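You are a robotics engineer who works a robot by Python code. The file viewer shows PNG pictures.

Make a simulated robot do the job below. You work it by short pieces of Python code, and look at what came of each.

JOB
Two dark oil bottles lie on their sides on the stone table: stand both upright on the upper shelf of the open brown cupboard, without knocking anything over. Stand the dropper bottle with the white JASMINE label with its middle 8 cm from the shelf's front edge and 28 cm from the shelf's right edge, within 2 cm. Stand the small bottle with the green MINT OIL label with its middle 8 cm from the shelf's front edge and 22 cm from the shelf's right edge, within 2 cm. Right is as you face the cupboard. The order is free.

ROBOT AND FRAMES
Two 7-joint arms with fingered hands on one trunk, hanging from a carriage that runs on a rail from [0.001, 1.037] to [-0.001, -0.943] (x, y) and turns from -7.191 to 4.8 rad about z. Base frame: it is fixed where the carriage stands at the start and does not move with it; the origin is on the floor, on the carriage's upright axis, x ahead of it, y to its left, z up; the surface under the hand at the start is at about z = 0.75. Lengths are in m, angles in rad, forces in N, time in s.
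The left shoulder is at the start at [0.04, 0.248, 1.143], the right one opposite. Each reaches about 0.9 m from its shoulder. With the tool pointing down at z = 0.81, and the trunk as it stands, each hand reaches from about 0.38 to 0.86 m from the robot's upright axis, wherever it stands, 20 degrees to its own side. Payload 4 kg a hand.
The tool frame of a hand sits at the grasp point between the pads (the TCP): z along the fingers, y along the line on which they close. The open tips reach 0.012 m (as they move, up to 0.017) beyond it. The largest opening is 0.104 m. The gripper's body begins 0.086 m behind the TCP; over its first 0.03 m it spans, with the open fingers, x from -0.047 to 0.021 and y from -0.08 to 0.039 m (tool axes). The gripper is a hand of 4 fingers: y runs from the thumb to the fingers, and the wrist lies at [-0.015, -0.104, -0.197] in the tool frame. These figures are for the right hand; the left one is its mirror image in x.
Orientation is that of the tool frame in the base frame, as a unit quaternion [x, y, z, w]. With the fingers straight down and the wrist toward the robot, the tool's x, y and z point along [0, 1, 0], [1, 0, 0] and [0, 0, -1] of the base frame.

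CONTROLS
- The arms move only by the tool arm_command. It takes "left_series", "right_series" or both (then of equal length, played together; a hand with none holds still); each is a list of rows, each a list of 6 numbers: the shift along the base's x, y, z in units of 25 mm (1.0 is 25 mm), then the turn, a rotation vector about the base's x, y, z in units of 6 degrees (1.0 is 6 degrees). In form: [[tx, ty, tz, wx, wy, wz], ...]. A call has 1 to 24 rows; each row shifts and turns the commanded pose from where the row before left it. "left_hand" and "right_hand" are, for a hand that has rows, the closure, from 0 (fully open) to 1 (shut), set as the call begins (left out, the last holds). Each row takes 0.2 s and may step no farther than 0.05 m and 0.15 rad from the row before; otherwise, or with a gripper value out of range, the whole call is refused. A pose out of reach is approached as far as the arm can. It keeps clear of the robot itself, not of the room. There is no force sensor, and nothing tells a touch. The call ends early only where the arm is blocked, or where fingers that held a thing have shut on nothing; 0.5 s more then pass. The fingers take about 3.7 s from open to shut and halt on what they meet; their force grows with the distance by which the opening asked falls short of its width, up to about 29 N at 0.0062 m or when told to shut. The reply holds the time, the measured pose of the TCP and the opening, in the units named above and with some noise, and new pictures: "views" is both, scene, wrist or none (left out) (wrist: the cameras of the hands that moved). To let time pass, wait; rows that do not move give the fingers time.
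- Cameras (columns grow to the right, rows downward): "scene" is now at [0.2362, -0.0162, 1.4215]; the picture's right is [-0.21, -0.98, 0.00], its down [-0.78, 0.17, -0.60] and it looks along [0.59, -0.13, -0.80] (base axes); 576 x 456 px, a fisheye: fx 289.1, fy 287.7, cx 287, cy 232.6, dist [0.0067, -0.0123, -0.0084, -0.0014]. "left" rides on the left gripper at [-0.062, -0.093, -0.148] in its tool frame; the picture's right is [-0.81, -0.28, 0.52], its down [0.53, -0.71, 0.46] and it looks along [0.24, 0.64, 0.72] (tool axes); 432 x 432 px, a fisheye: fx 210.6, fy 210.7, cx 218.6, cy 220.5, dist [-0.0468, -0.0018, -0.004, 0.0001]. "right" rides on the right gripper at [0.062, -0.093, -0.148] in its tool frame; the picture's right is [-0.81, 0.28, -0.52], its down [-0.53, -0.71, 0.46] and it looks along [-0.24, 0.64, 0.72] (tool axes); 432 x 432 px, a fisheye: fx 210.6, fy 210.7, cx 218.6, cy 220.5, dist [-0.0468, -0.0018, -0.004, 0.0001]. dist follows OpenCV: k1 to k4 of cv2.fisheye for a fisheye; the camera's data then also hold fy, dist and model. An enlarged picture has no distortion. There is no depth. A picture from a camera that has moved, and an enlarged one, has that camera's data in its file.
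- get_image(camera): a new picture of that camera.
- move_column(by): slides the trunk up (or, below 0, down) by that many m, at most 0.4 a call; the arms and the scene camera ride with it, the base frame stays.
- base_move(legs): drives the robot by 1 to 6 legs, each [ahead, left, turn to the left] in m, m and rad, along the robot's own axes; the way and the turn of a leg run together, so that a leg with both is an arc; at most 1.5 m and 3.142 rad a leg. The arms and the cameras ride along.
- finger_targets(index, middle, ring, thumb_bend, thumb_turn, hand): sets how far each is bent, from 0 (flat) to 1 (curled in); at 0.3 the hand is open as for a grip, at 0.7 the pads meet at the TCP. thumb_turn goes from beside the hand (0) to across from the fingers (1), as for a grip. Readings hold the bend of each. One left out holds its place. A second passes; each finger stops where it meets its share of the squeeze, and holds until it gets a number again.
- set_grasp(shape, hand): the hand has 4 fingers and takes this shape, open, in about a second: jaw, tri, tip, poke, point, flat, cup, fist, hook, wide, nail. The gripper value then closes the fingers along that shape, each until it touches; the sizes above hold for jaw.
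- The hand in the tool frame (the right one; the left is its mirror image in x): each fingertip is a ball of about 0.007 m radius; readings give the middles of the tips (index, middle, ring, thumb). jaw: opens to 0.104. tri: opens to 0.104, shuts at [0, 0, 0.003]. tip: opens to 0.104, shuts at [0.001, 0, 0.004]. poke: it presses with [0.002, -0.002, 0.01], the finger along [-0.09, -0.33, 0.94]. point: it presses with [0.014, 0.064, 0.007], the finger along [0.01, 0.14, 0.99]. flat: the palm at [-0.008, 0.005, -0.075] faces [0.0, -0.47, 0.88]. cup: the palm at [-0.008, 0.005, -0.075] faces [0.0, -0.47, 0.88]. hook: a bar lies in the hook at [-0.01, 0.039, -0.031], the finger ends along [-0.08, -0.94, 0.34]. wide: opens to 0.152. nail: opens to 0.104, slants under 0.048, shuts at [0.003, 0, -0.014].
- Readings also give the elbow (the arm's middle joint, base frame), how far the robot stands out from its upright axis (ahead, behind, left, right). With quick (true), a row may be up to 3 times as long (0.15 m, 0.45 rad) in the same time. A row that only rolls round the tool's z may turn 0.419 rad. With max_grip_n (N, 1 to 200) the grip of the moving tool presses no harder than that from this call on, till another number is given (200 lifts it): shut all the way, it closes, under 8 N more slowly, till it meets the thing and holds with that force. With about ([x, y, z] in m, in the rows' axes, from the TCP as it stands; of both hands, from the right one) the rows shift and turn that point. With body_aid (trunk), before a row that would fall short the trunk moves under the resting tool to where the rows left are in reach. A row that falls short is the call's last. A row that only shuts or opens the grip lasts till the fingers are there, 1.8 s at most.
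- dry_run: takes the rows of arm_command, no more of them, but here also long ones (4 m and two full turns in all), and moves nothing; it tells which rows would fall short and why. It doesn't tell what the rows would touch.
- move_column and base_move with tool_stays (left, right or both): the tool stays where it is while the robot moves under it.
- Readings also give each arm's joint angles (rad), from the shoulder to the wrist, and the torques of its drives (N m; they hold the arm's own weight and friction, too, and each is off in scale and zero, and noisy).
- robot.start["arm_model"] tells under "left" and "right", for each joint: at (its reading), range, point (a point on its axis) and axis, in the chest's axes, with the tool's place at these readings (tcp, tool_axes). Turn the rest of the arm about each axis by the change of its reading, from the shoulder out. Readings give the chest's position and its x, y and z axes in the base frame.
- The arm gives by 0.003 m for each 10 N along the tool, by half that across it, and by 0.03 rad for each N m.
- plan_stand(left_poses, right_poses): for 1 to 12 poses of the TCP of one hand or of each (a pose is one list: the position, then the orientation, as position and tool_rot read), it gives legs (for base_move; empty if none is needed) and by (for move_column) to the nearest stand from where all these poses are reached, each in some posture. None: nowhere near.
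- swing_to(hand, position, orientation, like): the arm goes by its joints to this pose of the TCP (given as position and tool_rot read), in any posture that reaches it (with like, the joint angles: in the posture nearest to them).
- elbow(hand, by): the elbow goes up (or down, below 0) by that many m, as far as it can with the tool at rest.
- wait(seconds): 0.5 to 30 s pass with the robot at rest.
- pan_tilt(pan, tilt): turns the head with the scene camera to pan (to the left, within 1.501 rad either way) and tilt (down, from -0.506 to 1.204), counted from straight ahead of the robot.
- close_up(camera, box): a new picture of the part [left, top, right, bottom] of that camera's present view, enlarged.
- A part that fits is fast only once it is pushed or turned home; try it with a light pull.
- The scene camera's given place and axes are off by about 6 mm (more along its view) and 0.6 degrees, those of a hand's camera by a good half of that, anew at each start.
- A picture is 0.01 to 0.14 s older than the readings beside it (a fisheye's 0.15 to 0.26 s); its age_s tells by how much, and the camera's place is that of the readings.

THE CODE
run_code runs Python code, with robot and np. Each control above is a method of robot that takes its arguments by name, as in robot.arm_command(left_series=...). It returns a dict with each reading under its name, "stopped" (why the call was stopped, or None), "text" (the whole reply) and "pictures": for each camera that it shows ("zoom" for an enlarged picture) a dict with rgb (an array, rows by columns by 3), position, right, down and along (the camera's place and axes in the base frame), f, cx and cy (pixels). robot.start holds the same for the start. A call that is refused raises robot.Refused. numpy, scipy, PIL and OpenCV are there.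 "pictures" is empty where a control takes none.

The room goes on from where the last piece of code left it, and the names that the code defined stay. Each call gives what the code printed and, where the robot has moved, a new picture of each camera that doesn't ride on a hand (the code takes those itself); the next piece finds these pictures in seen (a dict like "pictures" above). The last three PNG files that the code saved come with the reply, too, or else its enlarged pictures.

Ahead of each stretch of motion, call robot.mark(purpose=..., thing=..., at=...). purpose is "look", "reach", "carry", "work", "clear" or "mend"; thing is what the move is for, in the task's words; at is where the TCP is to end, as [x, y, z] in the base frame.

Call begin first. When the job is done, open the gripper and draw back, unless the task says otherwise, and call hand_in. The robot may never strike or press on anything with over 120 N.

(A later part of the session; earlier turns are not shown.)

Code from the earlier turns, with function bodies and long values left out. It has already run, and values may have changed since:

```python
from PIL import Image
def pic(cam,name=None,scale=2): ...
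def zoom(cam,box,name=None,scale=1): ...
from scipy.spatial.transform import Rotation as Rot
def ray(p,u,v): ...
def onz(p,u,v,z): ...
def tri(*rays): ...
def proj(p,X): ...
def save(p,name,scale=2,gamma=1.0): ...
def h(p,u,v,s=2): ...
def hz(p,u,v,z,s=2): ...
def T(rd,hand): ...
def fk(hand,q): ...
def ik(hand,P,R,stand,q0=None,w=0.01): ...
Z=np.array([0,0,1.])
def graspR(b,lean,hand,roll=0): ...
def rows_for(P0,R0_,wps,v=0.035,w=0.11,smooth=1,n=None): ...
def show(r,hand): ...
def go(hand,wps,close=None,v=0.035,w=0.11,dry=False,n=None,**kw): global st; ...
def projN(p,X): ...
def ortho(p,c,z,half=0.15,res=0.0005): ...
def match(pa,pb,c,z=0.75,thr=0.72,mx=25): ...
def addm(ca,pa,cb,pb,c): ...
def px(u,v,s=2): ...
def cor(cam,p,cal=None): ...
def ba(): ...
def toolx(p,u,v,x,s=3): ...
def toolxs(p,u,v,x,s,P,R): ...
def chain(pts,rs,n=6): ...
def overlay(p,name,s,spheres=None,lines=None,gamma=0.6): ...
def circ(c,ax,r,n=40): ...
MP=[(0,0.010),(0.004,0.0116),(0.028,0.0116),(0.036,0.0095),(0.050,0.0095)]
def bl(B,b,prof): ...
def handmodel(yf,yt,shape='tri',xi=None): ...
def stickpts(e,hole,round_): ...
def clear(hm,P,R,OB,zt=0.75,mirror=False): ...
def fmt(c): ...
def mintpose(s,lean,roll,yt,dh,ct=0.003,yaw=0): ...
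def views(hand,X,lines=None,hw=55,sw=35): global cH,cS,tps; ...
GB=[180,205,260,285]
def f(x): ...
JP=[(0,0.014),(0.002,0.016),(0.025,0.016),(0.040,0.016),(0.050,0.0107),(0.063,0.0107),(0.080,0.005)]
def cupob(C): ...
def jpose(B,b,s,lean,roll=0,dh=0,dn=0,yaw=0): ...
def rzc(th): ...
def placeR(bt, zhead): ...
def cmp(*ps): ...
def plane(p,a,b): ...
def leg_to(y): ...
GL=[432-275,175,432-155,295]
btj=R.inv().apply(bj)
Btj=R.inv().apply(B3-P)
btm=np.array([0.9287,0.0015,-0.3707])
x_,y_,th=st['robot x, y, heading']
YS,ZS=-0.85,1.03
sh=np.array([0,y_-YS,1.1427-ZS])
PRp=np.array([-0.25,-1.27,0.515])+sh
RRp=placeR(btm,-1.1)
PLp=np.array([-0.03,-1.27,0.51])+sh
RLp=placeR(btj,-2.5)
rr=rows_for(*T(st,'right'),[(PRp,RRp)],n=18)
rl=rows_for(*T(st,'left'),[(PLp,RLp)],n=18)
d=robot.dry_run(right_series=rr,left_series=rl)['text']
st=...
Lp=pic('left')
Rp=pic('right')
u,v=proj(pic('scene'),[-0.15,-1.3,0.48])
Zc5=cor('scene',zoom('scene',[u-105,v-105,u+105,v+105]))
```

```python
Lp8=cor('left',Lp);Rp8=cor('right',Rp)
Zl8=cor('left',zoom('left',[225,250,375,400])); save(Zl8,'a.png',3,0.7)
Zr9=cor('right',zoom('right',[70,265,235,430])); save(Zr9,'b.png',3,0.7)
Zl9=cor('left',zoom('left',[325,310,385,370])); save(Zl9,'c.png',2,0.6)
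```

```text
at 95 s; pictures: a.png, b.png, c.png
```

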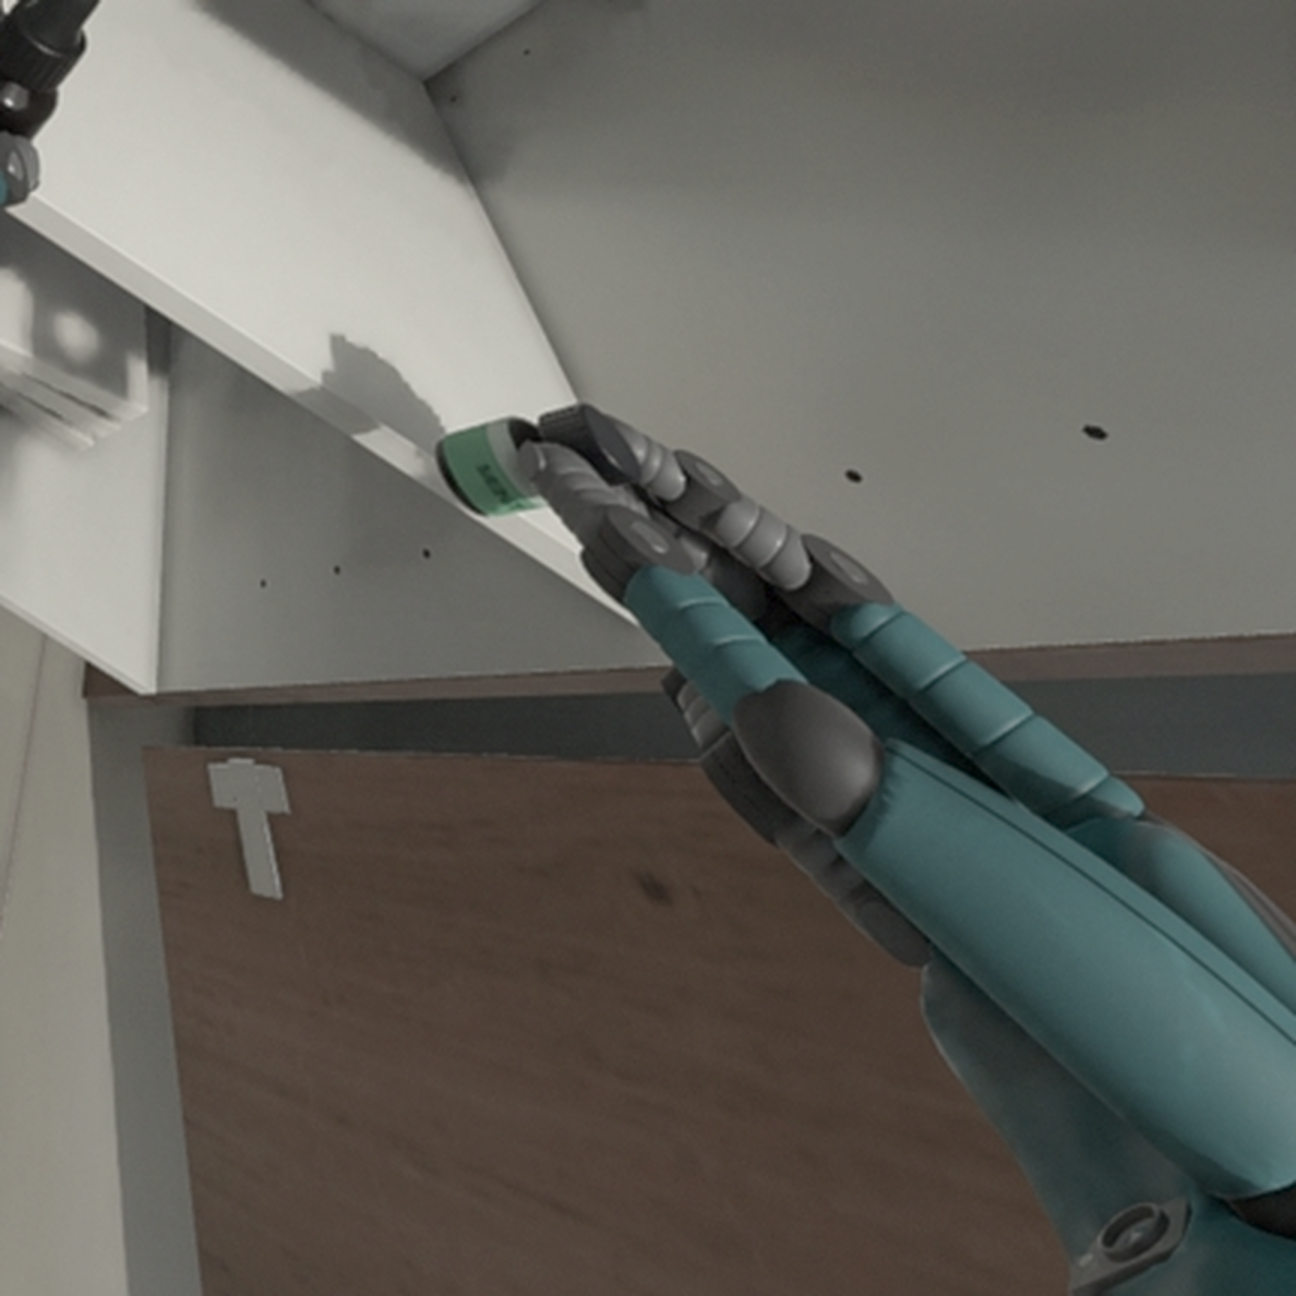

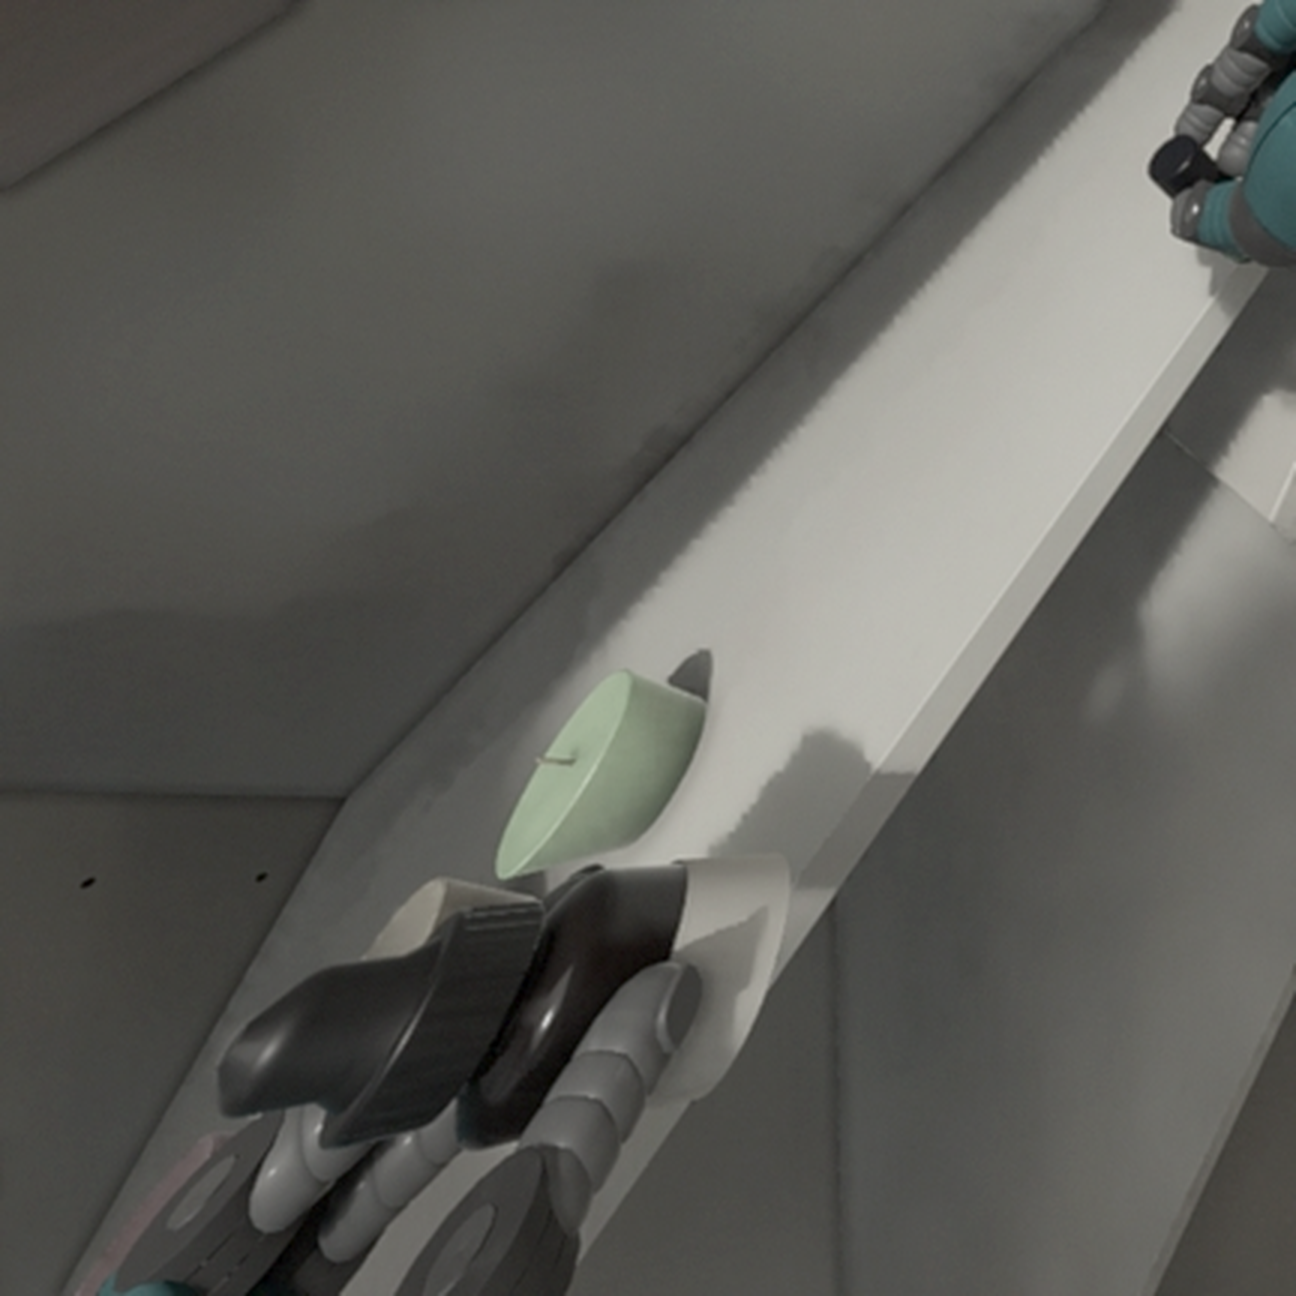

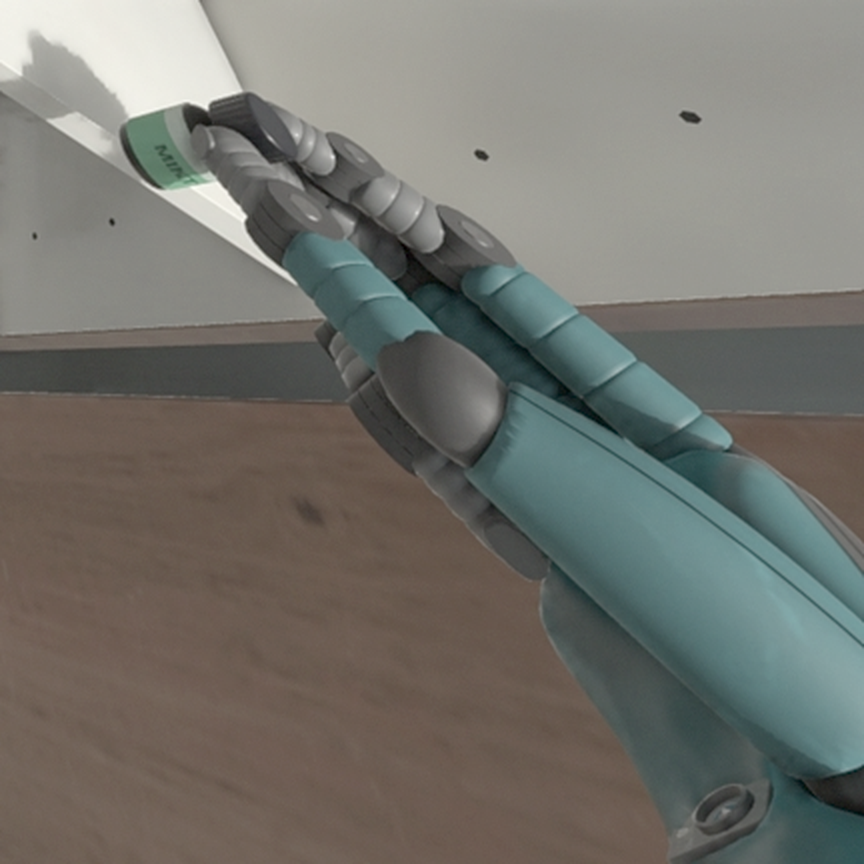

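```python
print('peg1',tri(h(Zc5,847,374),h(Zl8,853,476,3),h(Rp8,1364-864,293)))
print('peg2',tri(h(Zc5,880,344),h(Zl8,1095,432,3),h(Rp8,1316-864,220)))
print('peg3',tri(h(Zc5,916,311),h(Rp8,1262-864,149)))
print('wick',tri(h(Zc5,218,277),h(Zr9,573,762,3),h(Lp8,373,361)))
for z in (0.44,0.445,0.45,0.455):
    print(z,'S',hz(Zc5,848,433,z),hz(Zc5,450,429,z),hz(Zc5,50,424,z),'R edge',hz(Zc5,812,267,z))
    print('    L',hz(Zl8,36,198,z,3),hz(Zl8,318,383,z,3),'R edge',hz(Zl8,580,402,z,3),hz(Zl8,425,81,z,3),' R',hz(Zr9,1213,298,z,3),hz(Zr9,877,768,z,3))
# bottles
Pr,Rr=T(st,'right');Pl,Rl=T(st,'left')
Gm=cor('right',zoom('right',[180,205,275,300])); Kj=cor('left',zoom('left',GL))
u,v=proj(pic('scene'),Pr); Sm=cor('scene',zoom('scene',[u-20,v-20,u+20,v+20]))
u,v=proj(pic('scene'),Pl); Sj=cor('scene',zoom('scene',[u-20,v-20,u+20,v+20]))
Lm=cor('left',zoom('left',[330,318,366,354]))
Btm=np.array([0.0141,-0.0025,0.003])-0.05*btm
def multi(ps,lines,name):
    ims=[]
    for p_ in ps:
        overlay(p_,'t.png',2,None,lines); ims.append(np.array(Image.open('t.png').resize((700,700))))
    import os; os.remove('t.png'); Image.fromarray(np.hstack(ims)).save(name)
multi([Gm,Sm,Lm],bl(Pr+Rr.apply(Btm),Rr.apply(btm),MP),'a.png')
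multi([Kj,Sj,Zr9],bl(Pl+Rl.apply(Btj),Rl.apply(btj),JP),'b.png')
```

```text
peg1 (array([-0.3747, -1.3267,  0.5426]), array([0.0032, 0.0057, 0.0066]))
peg2 (array([-0.3751, -1.3267,  0.6002]), array([0.0027, 0.0055, 0.0061]))
peg3 (array([-0.3754, -1.3234,  0.6562]), array([0.0034, 0.0034]))
wick (array([ 0.0621, -1.409 ,  0.4862]), array([0.0009, 0.0007, 0.0002]))
0.44 S [-0.4061 -1.3144  0.44  ] [-0.1132 -1.3133  0.44  ] [ 0.1817 -1.313   0.44  ] R edge [-0.408  -1.4432  0.44  ]
    L [-0.0807 -1.3206  0.44  ] [-0.2286 -1.3206  0.44  ] R edge [-0.4312 -1.4168  0.44  ] [-0.4387 -1.7252  0.44  ]  R [-0.2161 -1.323   0.44  ] [-0.0254 -1.3226  0.44  ]
0.445 S [-0.404 -1.313  0.445] [-0.1128 -1.312   0.445 ] [ 0.1804 -1.3117  0.445 ] R edge [-0.4059 -1.4411  0.445 ]
    L [-0.0788 -1.3161  0.445 ] [-0.2229 -1.3161  0.445 ] R edge [-0.4205 -1.4098  0.445 ] [-0.4277 -1.7105  0.445 ]  R [-0.216 -1.318  0.445] [-0.0303 -1.3176  0.445 ]
0.45 S [-0.4019 -1.3116  0.45  ] [-0.1124 -1.3106  0.45  ] [ 0.1791 -1.3103  0.45  ] R edge [-0.4038 -1.439   0.45  ]
    L [-0.0769 -1.3115  0.45  ] [-0.2173 -1.3116  0.45  ] R edge [-0.4097 -1.4029  0.45  ] [-0.4168 -1.6958  0.45  ]  R [-0.216 -1.313  0.45 ] [-0.0352 -1.3126  0.45  ]
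0.455 S [-0.3998 -1.3103  0.455 ] [-0.1121 -1.3093  0.455 ] [ 0.1778 -1.309   0.455 ] R edge [-0.4017 -1.4369  0.455 ]
    L [-0.0749 -1.307   0.455 ] [-0.2116 -1.307   0.455 ] R edge [-0.399  -1.3959  0.455 ] [-0.4059 -1.6811  0.455 ]  R [-0.2159 -1.3079  0.455 ] [-0.0402 -1.3076  0.455 ]
at 95 s; pictures: none, as the robot has not moved
```

View /workdir/runs/start0/a.png

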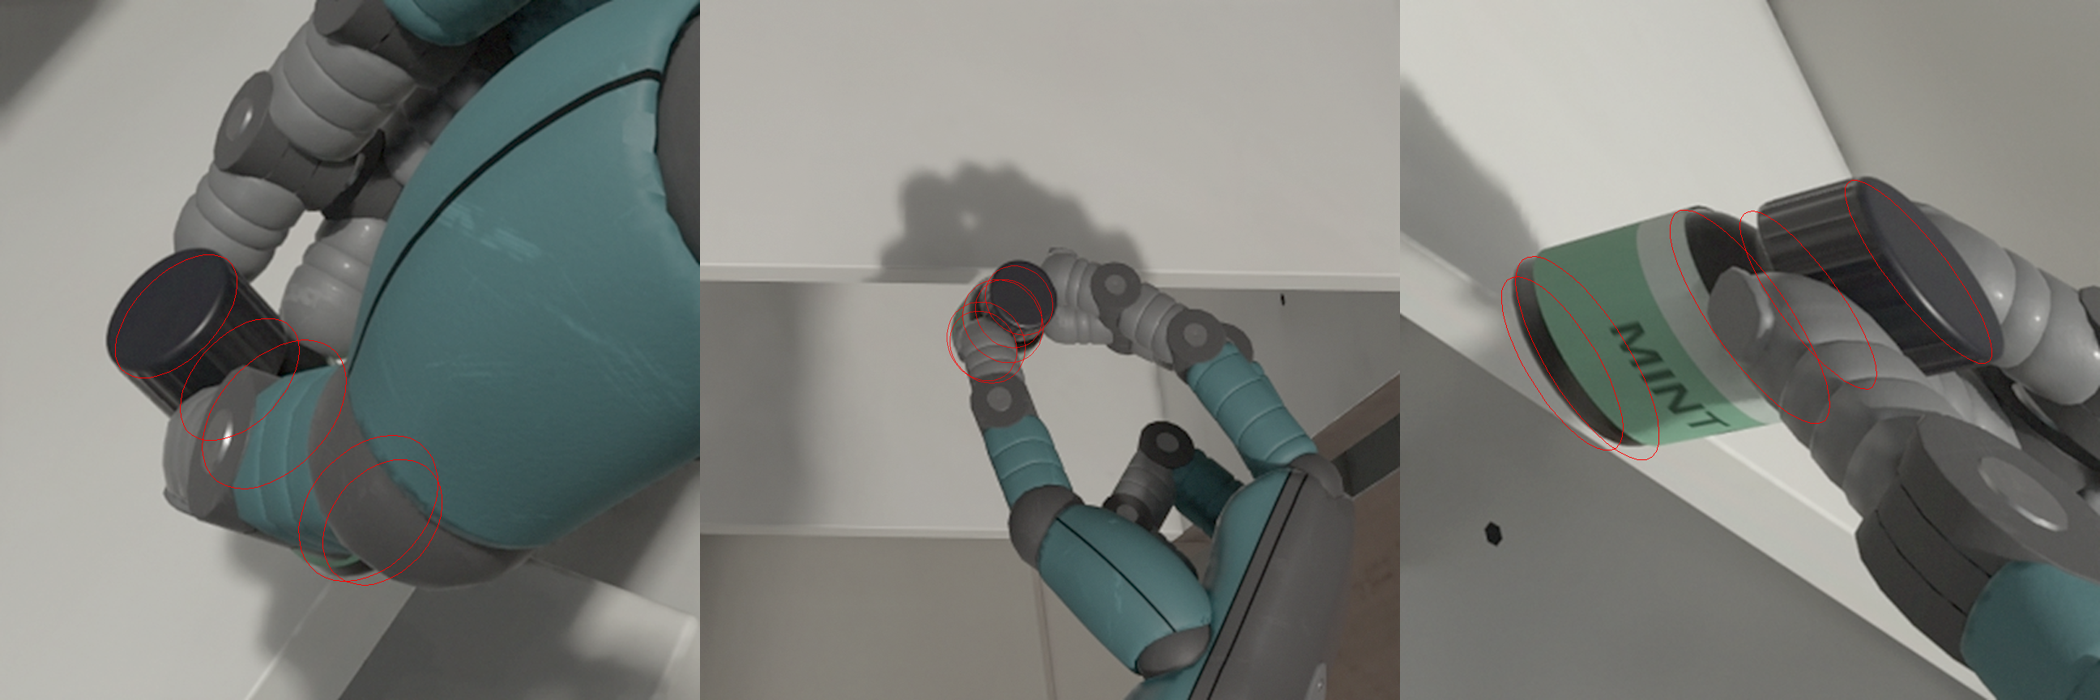

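View /workdir/runs/start0/b.png

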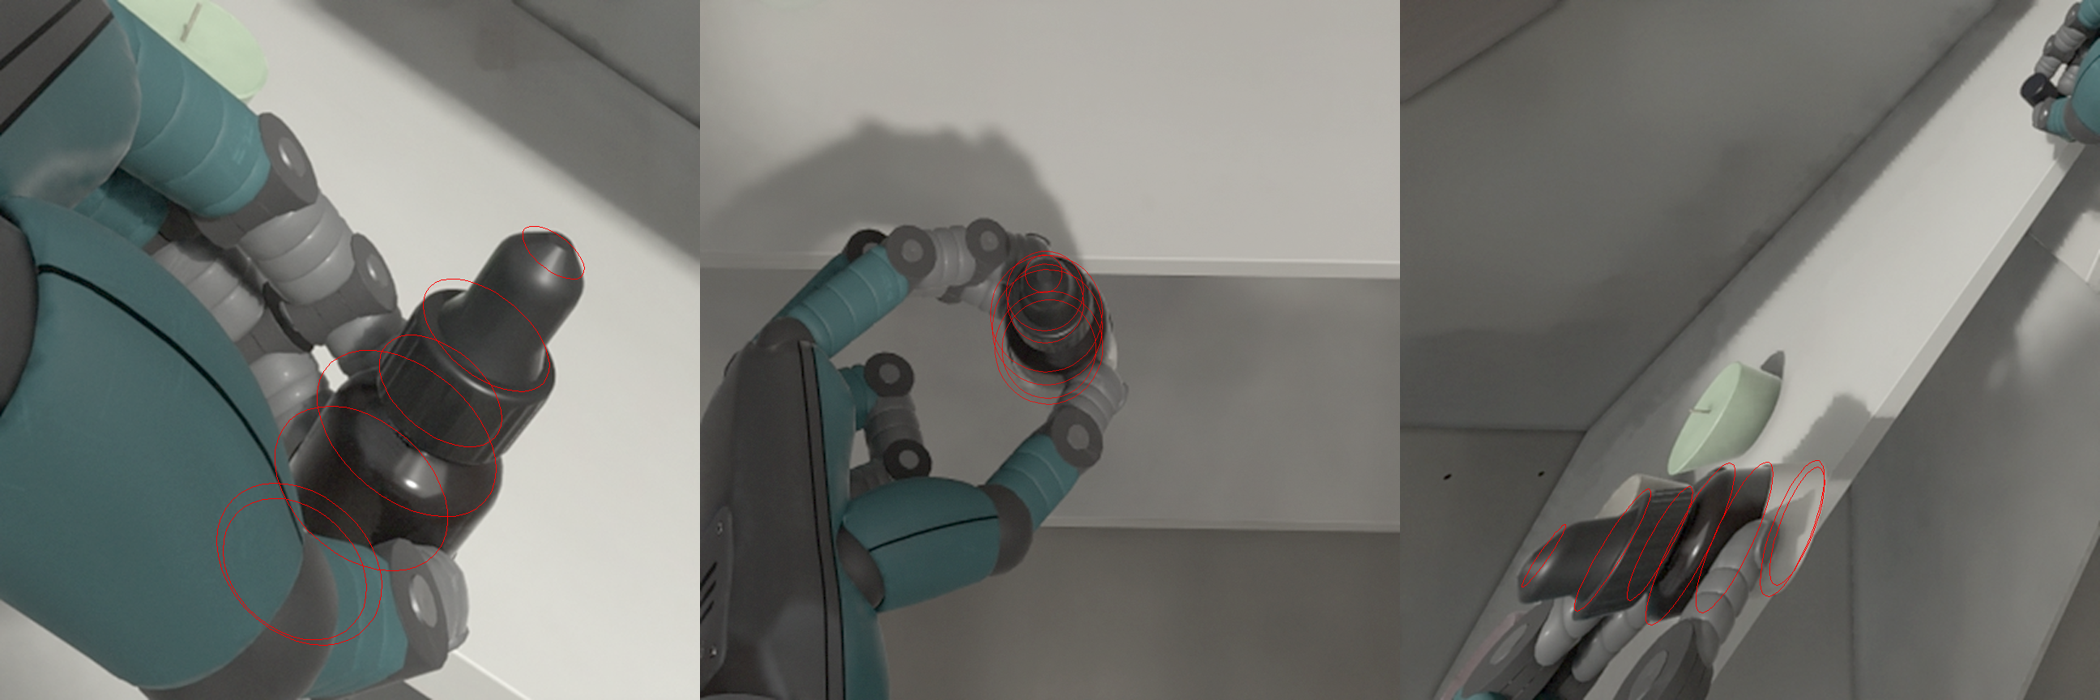

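```python
print('pegs',tri(h(Zc5,847,374),h(Zl8,853,476,3)),tri(h(Zc5,880,344),h(Zl8,1095,432,3),h(Rp8,1364-864,293)))
ZSH=0.4512
TMi=np.array([-0.184,-1.391,ZSH]); TJ=np.array([-0.124,-1.391,ZSH])
Btm=Btm+np.array([0.0008,0.0003,0.0003])
RM=placeR(btm,-1.1); PM=TMi-RM.apply(Btm); print(PM)
print(fmt(clear(handmodel(0.016,-0.016),PM,RM,{},ZSH)))
robot.mark(purpose='carry',thing='small bottle with the green MINT OIL label',at=list(map(float,PM)))
wp=[(PM+[-0.012,0.025,0.022],RM),(PM+Z*0.009,RM)]
go('right',wp,dry=True,v=0.018)
go('right',wp,v=0.018)
def look3(hand,B,b,prof,spot):
    global V
    P,R=T(st,hand); other='left' if hand=='right' else 'right'; V=[]
    for cam,w in ((hand,55),('scene',22),(other,28)):
        u,v=proj(pic(cam),spot+Z*0.03); H,W=(456,576) if cam=='scene' else (432,432)
        u=np.clip(u,w,W-w);v=np.clip(v,w,H-w)
        V.append(cor(cam,zoom(cam,[u-w,v-w,u+w,v+w])))
    L=[circ(spot,Z,prof[1][1])]+([] if B is None else [bl(P+R.apply(B),R.apply(b),prof)[i] for i in (1,-1)])
    for p_,nm in zip(V,'abc'): overlay(p_,nm+'.png',2,None,L)
look3('right',Btm,btm,MP,TMi)
```

```text
pegs (array([-0.3711, -1.3277,  0.5416]), array([0.0029, 0.0029])) (array([-0.3792, -1.329 ,  0.575 ]), array([0.006 , 0.0254, 0.0295]))
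[-0.1899 -1.3844  0.4886]
table:12.0
9 right hand would fall short: row 6, 7 (row 6: the arm would meet the robot's body; short by 0.012 m and 0.0 rad; another posture of the arm reaches the last pose; with body_aid the robot looks for a place from which the rows are in reach)
right fingertips at the last pose, as now bent (base frame): [[-0.198, -1.398, 0.503], [-0.201, -1.391, 0.487], [-0.217, -1.32, 0.498], [-0.176, -1.381, 0.494]]
stopped None t 97.8 pos [-0.2125, -1.3411, 0.5103] rot [0.707, -0.432, 0.478, 0.291] gap 0.0112
 bend [0.65, 0.66, 1.0, 0.66, 1.0] tips [[0.0086, 0.0135, 0.004], [-0.0089, 0.0129, 0.0031], [-0.0245, -0.0037, -0.0658], [-0.0009, -0.0141, 0.0023]]
 q [-0.202, -0.192, -0.141, 1.403, -2.138, -0.096, -3.011] elbow [-0.1787, -0.8043, 0.7152] chest [-0.002, -0.8517, 1.033]
 err [-0.0226  0.0433  0.0127] [ 0.2286 -0.0773  0.1972]
at 98 s; pictures: scene, a.png, b.png, c.png
```

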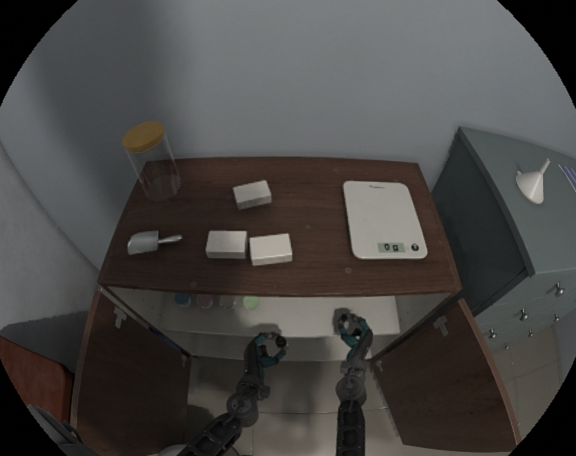

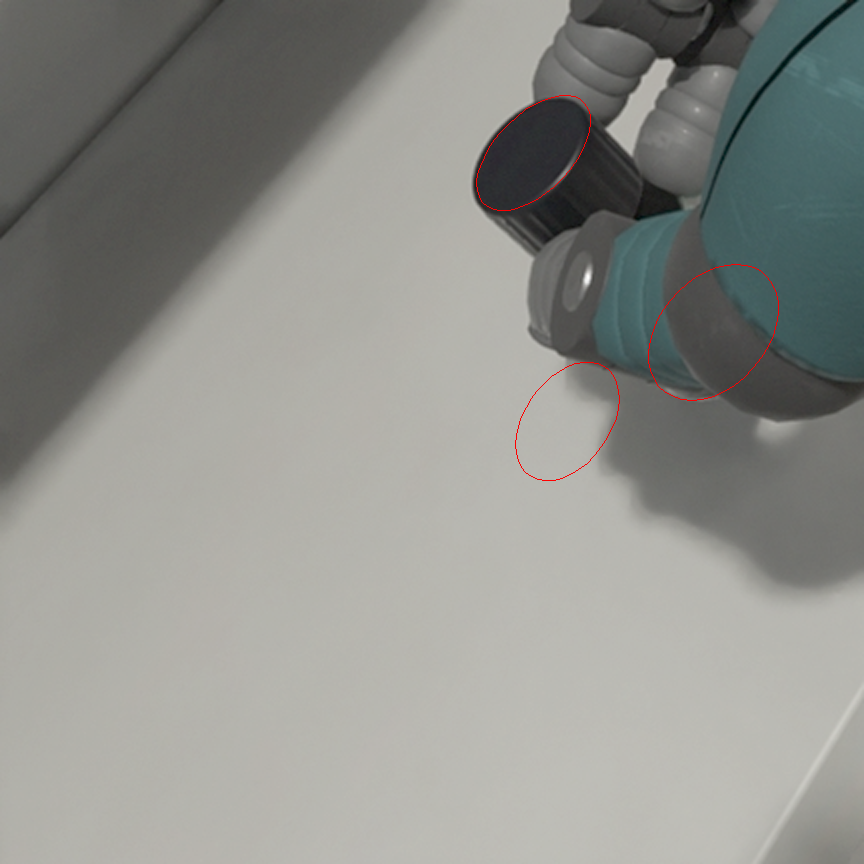

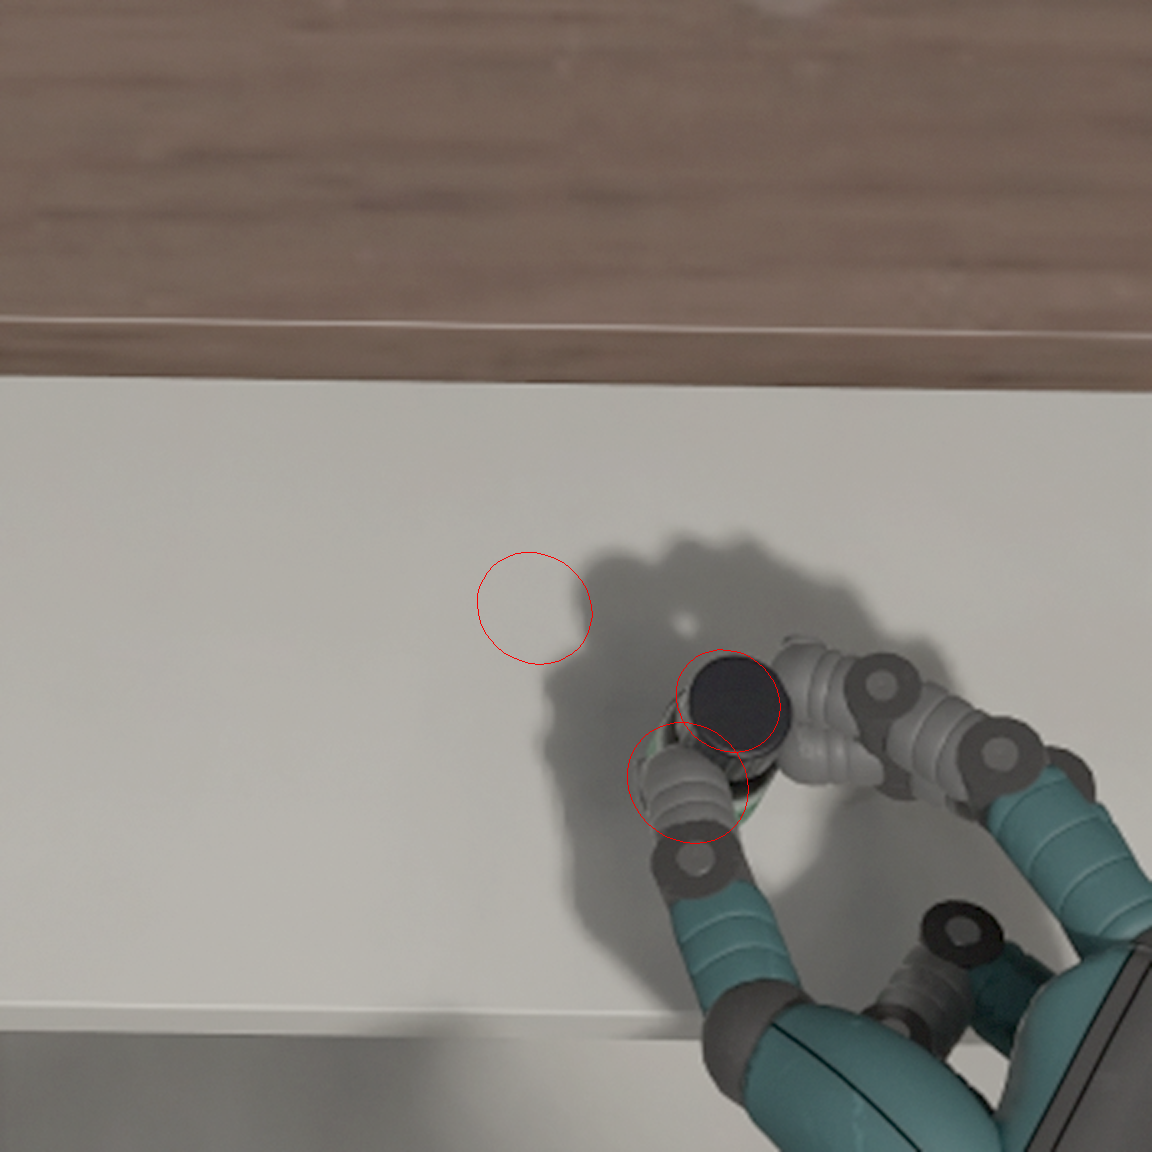

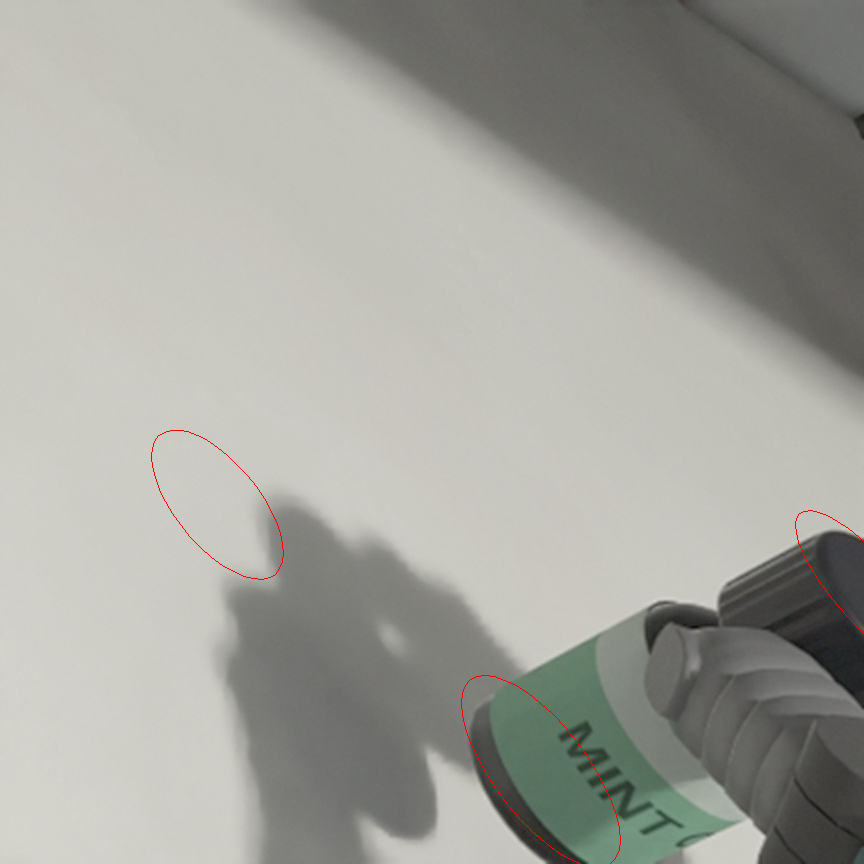

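```python
print(st['text'][:300])
P,R=T(st,'right'); print((P+R.apply(st['right_fingertips'])).round(3).tolist()); print(robot.dry_run(right_series=[[0]*6])['text'])
for zh in (-0.95,-0.85,-0.75,-0.6):
    RM=placeR(btm,zh); PM=TMi-RM.apply(Btm)
    print(zh,ik('right',PM,RM,(-0.8517,-1.863,1.033),st['right_joint angles'])[:3]); go('right',[(PM+Z*0.009,RM),(PM-Z*0.003,RM)],dry=True,v=0.012,w=0.06)
Pl,Rl=T(st,'left'); topj=Btj+btj*0.08; Btj2=Btj+Rl.inv().apply([-0.003,-0.001,0]); btj2=(topj-Btj2)/np.linalg.norm(topj-Btj2)
for zh in (-2.5,-2.7,-2.85,-3.0):
    RJ=placeR(btj2,zh); PJ=TJ-RJ.apply(Btj2)
    print(zh,ik('left',PJ,RJ,(-0.8517,-1.863,1.033),st['left_joint angles'])[:3])
    print(robot.dry_run(left_series=rows_for(Pl,Rl,[(PJ+Z*0.009,RJ)],n=10),right_series=rows_for(P,R,[(P+[-0.06,0.1,0],R)],n=10))['text'].split('\n')[0])
```

```text
time_s: 97.8
left_position: [-0.0276, -1.2733, 0.5139]
left_tool_rot: [0.812, 0.278, -0.487, 0.163]
left_finger_gap: 0.0231
left_shape: tri
left_bend: [0.62, 0.62, 1.0, 0.61, 1.0]
left_fingertips: [[-0.0081, 0.0175, 0.0035], [0.0081, 0.0174, 0.0037], [0.0256, -0.003, -0.0644], [-0.0012, -0.0197, 0.0
[[-0.221, -1.353, 0.517], [-0.224, -1.347, 0.501], [-0.241, -1.277, 0.512], [-0.199, -1.336, 0.509]]
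every row is in reach
right fingertips at the last pose, as now bent (base frame): [[-0.22, -1.352, 0.518], [-0.224, -1.346, 0.502], [-0.241, -1.276, 0.513], [-0.199, -1.336, 0.509]]
-0.95 (array([ 0.0251, -0.0188, -0.3755,  1.1507, -2.1278, -0.1657, -2.7804]), np.float64(5.954500710697088e-06), np.float64(6.0704743547300045e-05))
7 every row is in reach
right fingertips at the last pose, as now bent (base frame): [[-0.197, -1.398, 0.494], [-0.201, -1.392, 0.477], [-0.228, -1.325, 0.488], [-0.178, -1.378, 0.485]]
-0.85 (array([ 0.0907,  0.1052, -0.5193,  1.14  , -2.1129, -0.1532, -2.6461]), np.float64(8.792002122443768e-06), np.float64(9.786581708289142e-05))
7 every row is in reach
right fingertips at the last pose, as now bent (base frame): [[-0.196, -1.399, 0.494], [-0.2, -1.394, 0.477], [-0.234, -1.329, 0.488], [-0.179, -1.378, 0.485]]
-0.75 (array([ 0.1901,  0.2306, -0.7102,  1.1155, -2.1326, -0.1732, -2.446 ]), np.float64(1.219930335431468e-05), np.float64(0.0001408614325522334))
8 every row is in reach
right fingertips at the last pose, as now bent (base frame): [[-0.195, -1.4, 0.494], [-0.2, -1.396, 0.477], [-0.24, -1.335, 0.488], [-0.18, -1.378, 0.485]]
-0.6 (array([ 0.3853,  0.3657, -1.0394,  1.0518, -2.2485, -0.2466, -2.0619]), np.float64(1.576883456402147e-05), np.float64(0.00018537009032574457))
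11 every row is in reach
right fingertips at the last pose, as now bent (base frame): [[-0.193, -1.402, 0.494], [-0.199, -1.398, 0.477], [-0.248, -1.344, 0.488], [-0.182, -1.377, 0.485]]
-2.5 (array([-0.0784, -0.1905, -0.2868,  1.2321, -1.5712, -0.4043,  2.7397]), np.float64(4.451427131682407e-06), np.float64(1.0640355869500909e-05))
every row is in reach
-2.7 (array([-0.0497, -0.0389, -0.3657,  1.2721, -1.2715, -0.2553,  2.5331]), np.float64(4.4613193521426275e-06), np.float64(7.514491213396013e-05))
every row is in reach
-2.85 (array([ 0.0438,  0.1584, -0.5628,  1.2719, -1.0656, -0.2285,  2.5432]), np.float64(6.99662968791816e-06), np.float64(0.00011764722818443361))
every row is in reach
-3.0 (array([ 0.1533,  0.2968, -0.7283,  1.2458, -1.0358, -0.1503,  2.6717]), np.float64(9.493429930645359e-06), np.float64(0.00015547526549622673))
every row is in reach
at 98 s; pictures: scene
```

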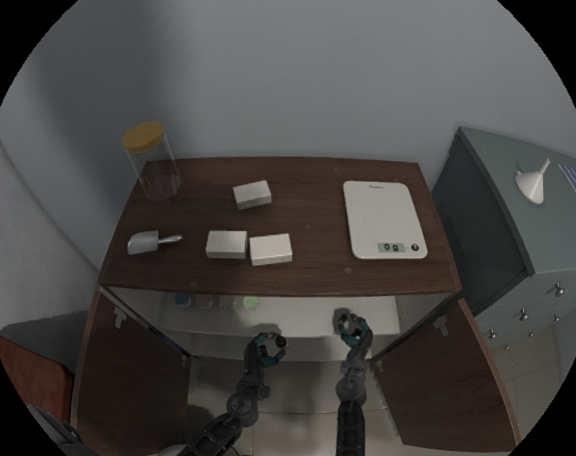

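```python
RM=placeR(btm,-0.88); PM=TMi-RM.apply(Btm)
go('right',[(PM+Z*0.008,RM)],v=0.012,w=0.06)
look3('right',Btm,btm,MP,TMi)
```

```text
stopped None t 99.5 pos [-0.191, -1.3864, 0.498] rot [0.749, -0.351, 0.508, 0.241] gap 0.0097
 bend [0.65, 0.66, 1.0, 0.67, 1.0] tips [[0.0086, 0.0135, 0.004], [-0.0089, 0.0129, 0.0031], [-0.0245, -0.0037, -0.0658], [-0.0007, -0.014, 0.0047]]
 q [0.042, 0.051, -0.435, 1.19, -2.068, -0.124, -2.777] elbow [-0.2622, -0.858, 0.7075] chest [-0.0019, -0.8518, 1.033]
 err [ 0.0002 -0.0006  0.0014] [-0.2382  0.0185 -0.0028]
at 100 s; pictures: scene, a.png, b.png, c.png
```

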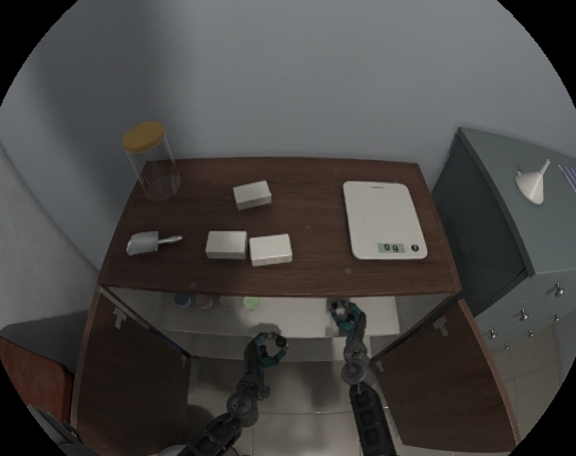

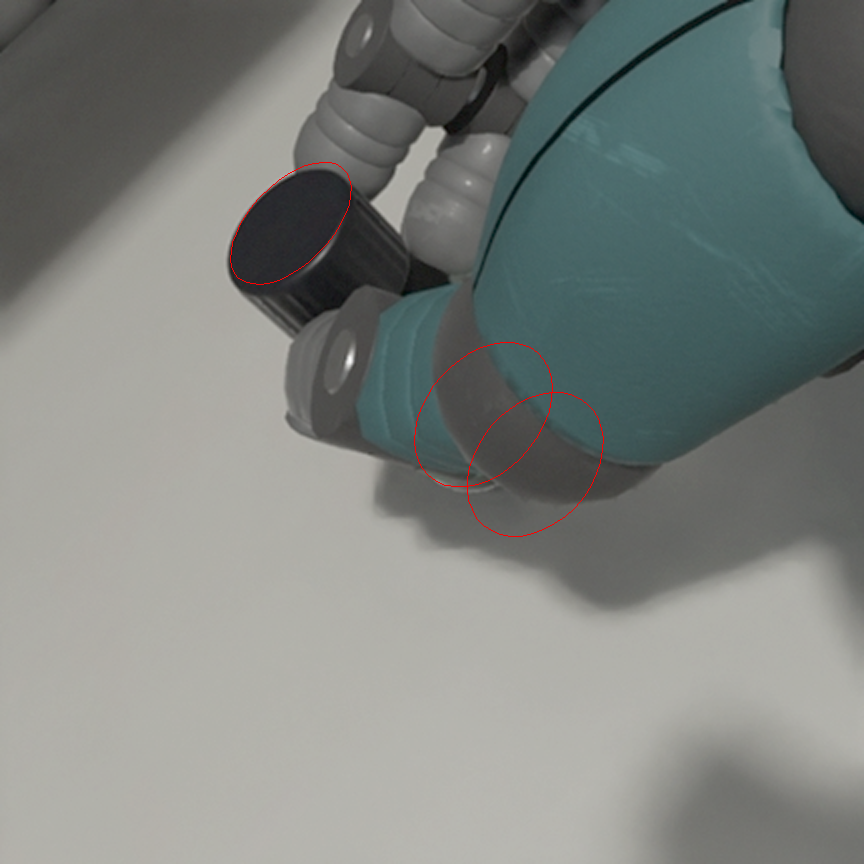

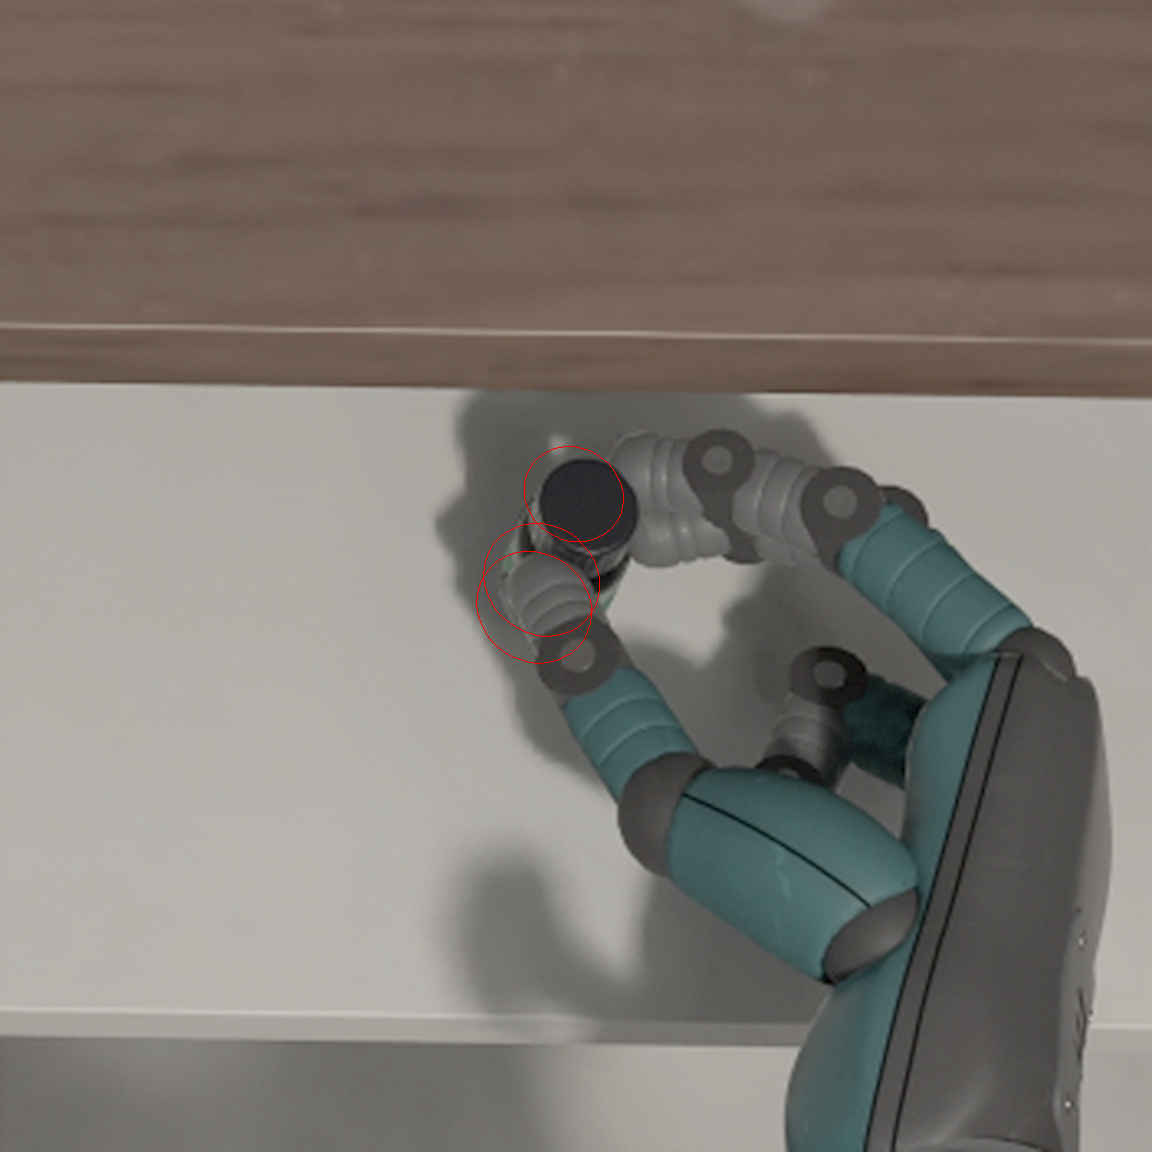

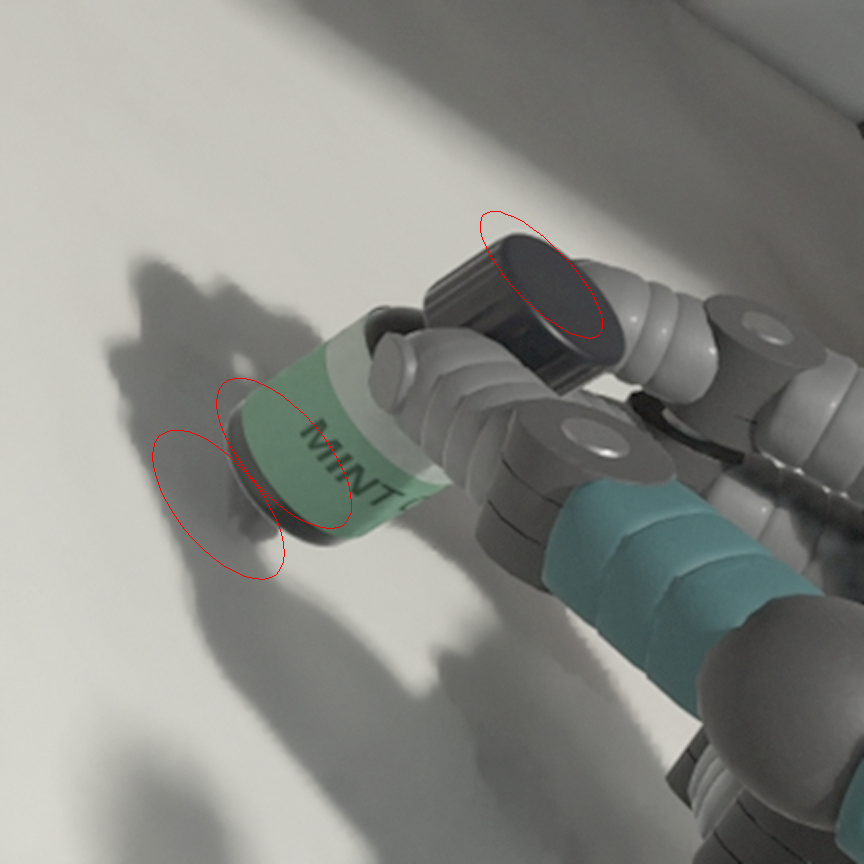

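```python
P,R=T(st,'right'); print(st['right_joint torques']); Ga=zoom('right',GB); Va=V
go('right',[(P+[0.002,-0.002,-0.005],R),(P+[0.002,-0.002,-0.0105],R)],n=5)
print(st['right_joint torques'])
look3('right',Btm,btm,MP,TMi)
Gb=zoom('right',GB); Image.fromarray(np.hstack([Ga['rgb'],Gb['rgb'],np.clip(128+2*(Gb['rgb'].astype(int)-Ga['rgb']),0,255).astype(np.uint8)])).save('a.png')
```

```text
[12.46, -4.6, 0.99, 6.71, -0.15, -0.71, -0.1]
stopped None t 100.9 pos [-0.1892, -1.3878, 0.4877] rot [0.749, -0.351, 0.508, 0.241] gap 0.0097
 bend [0.65, 0.66, 1.0, 0.67, 1.0] tips [[0.0091, 0.0143, 0.0037], [-0.0092, 0.0129, 0.0026], [-0.0245, -0.0037, -0.0658], [0.0007, -0.0142, 0.0041]]
 q [0.084, 0.079, -0.506, 1.131, -2.068, -0.182, -2.71] elbow [-0.2772, -0.8664, 0.7124] chest [-0.002, -0.8518, 1.033]
 err [-0.0002  0.0006  0.0002] [0. 0. 0.]
[12.33, -3.31, 0.46, 4.62, -0.18, -0.59, 0.04]
at 101 s; pictures: scene, b.png, c.png, a.png
```

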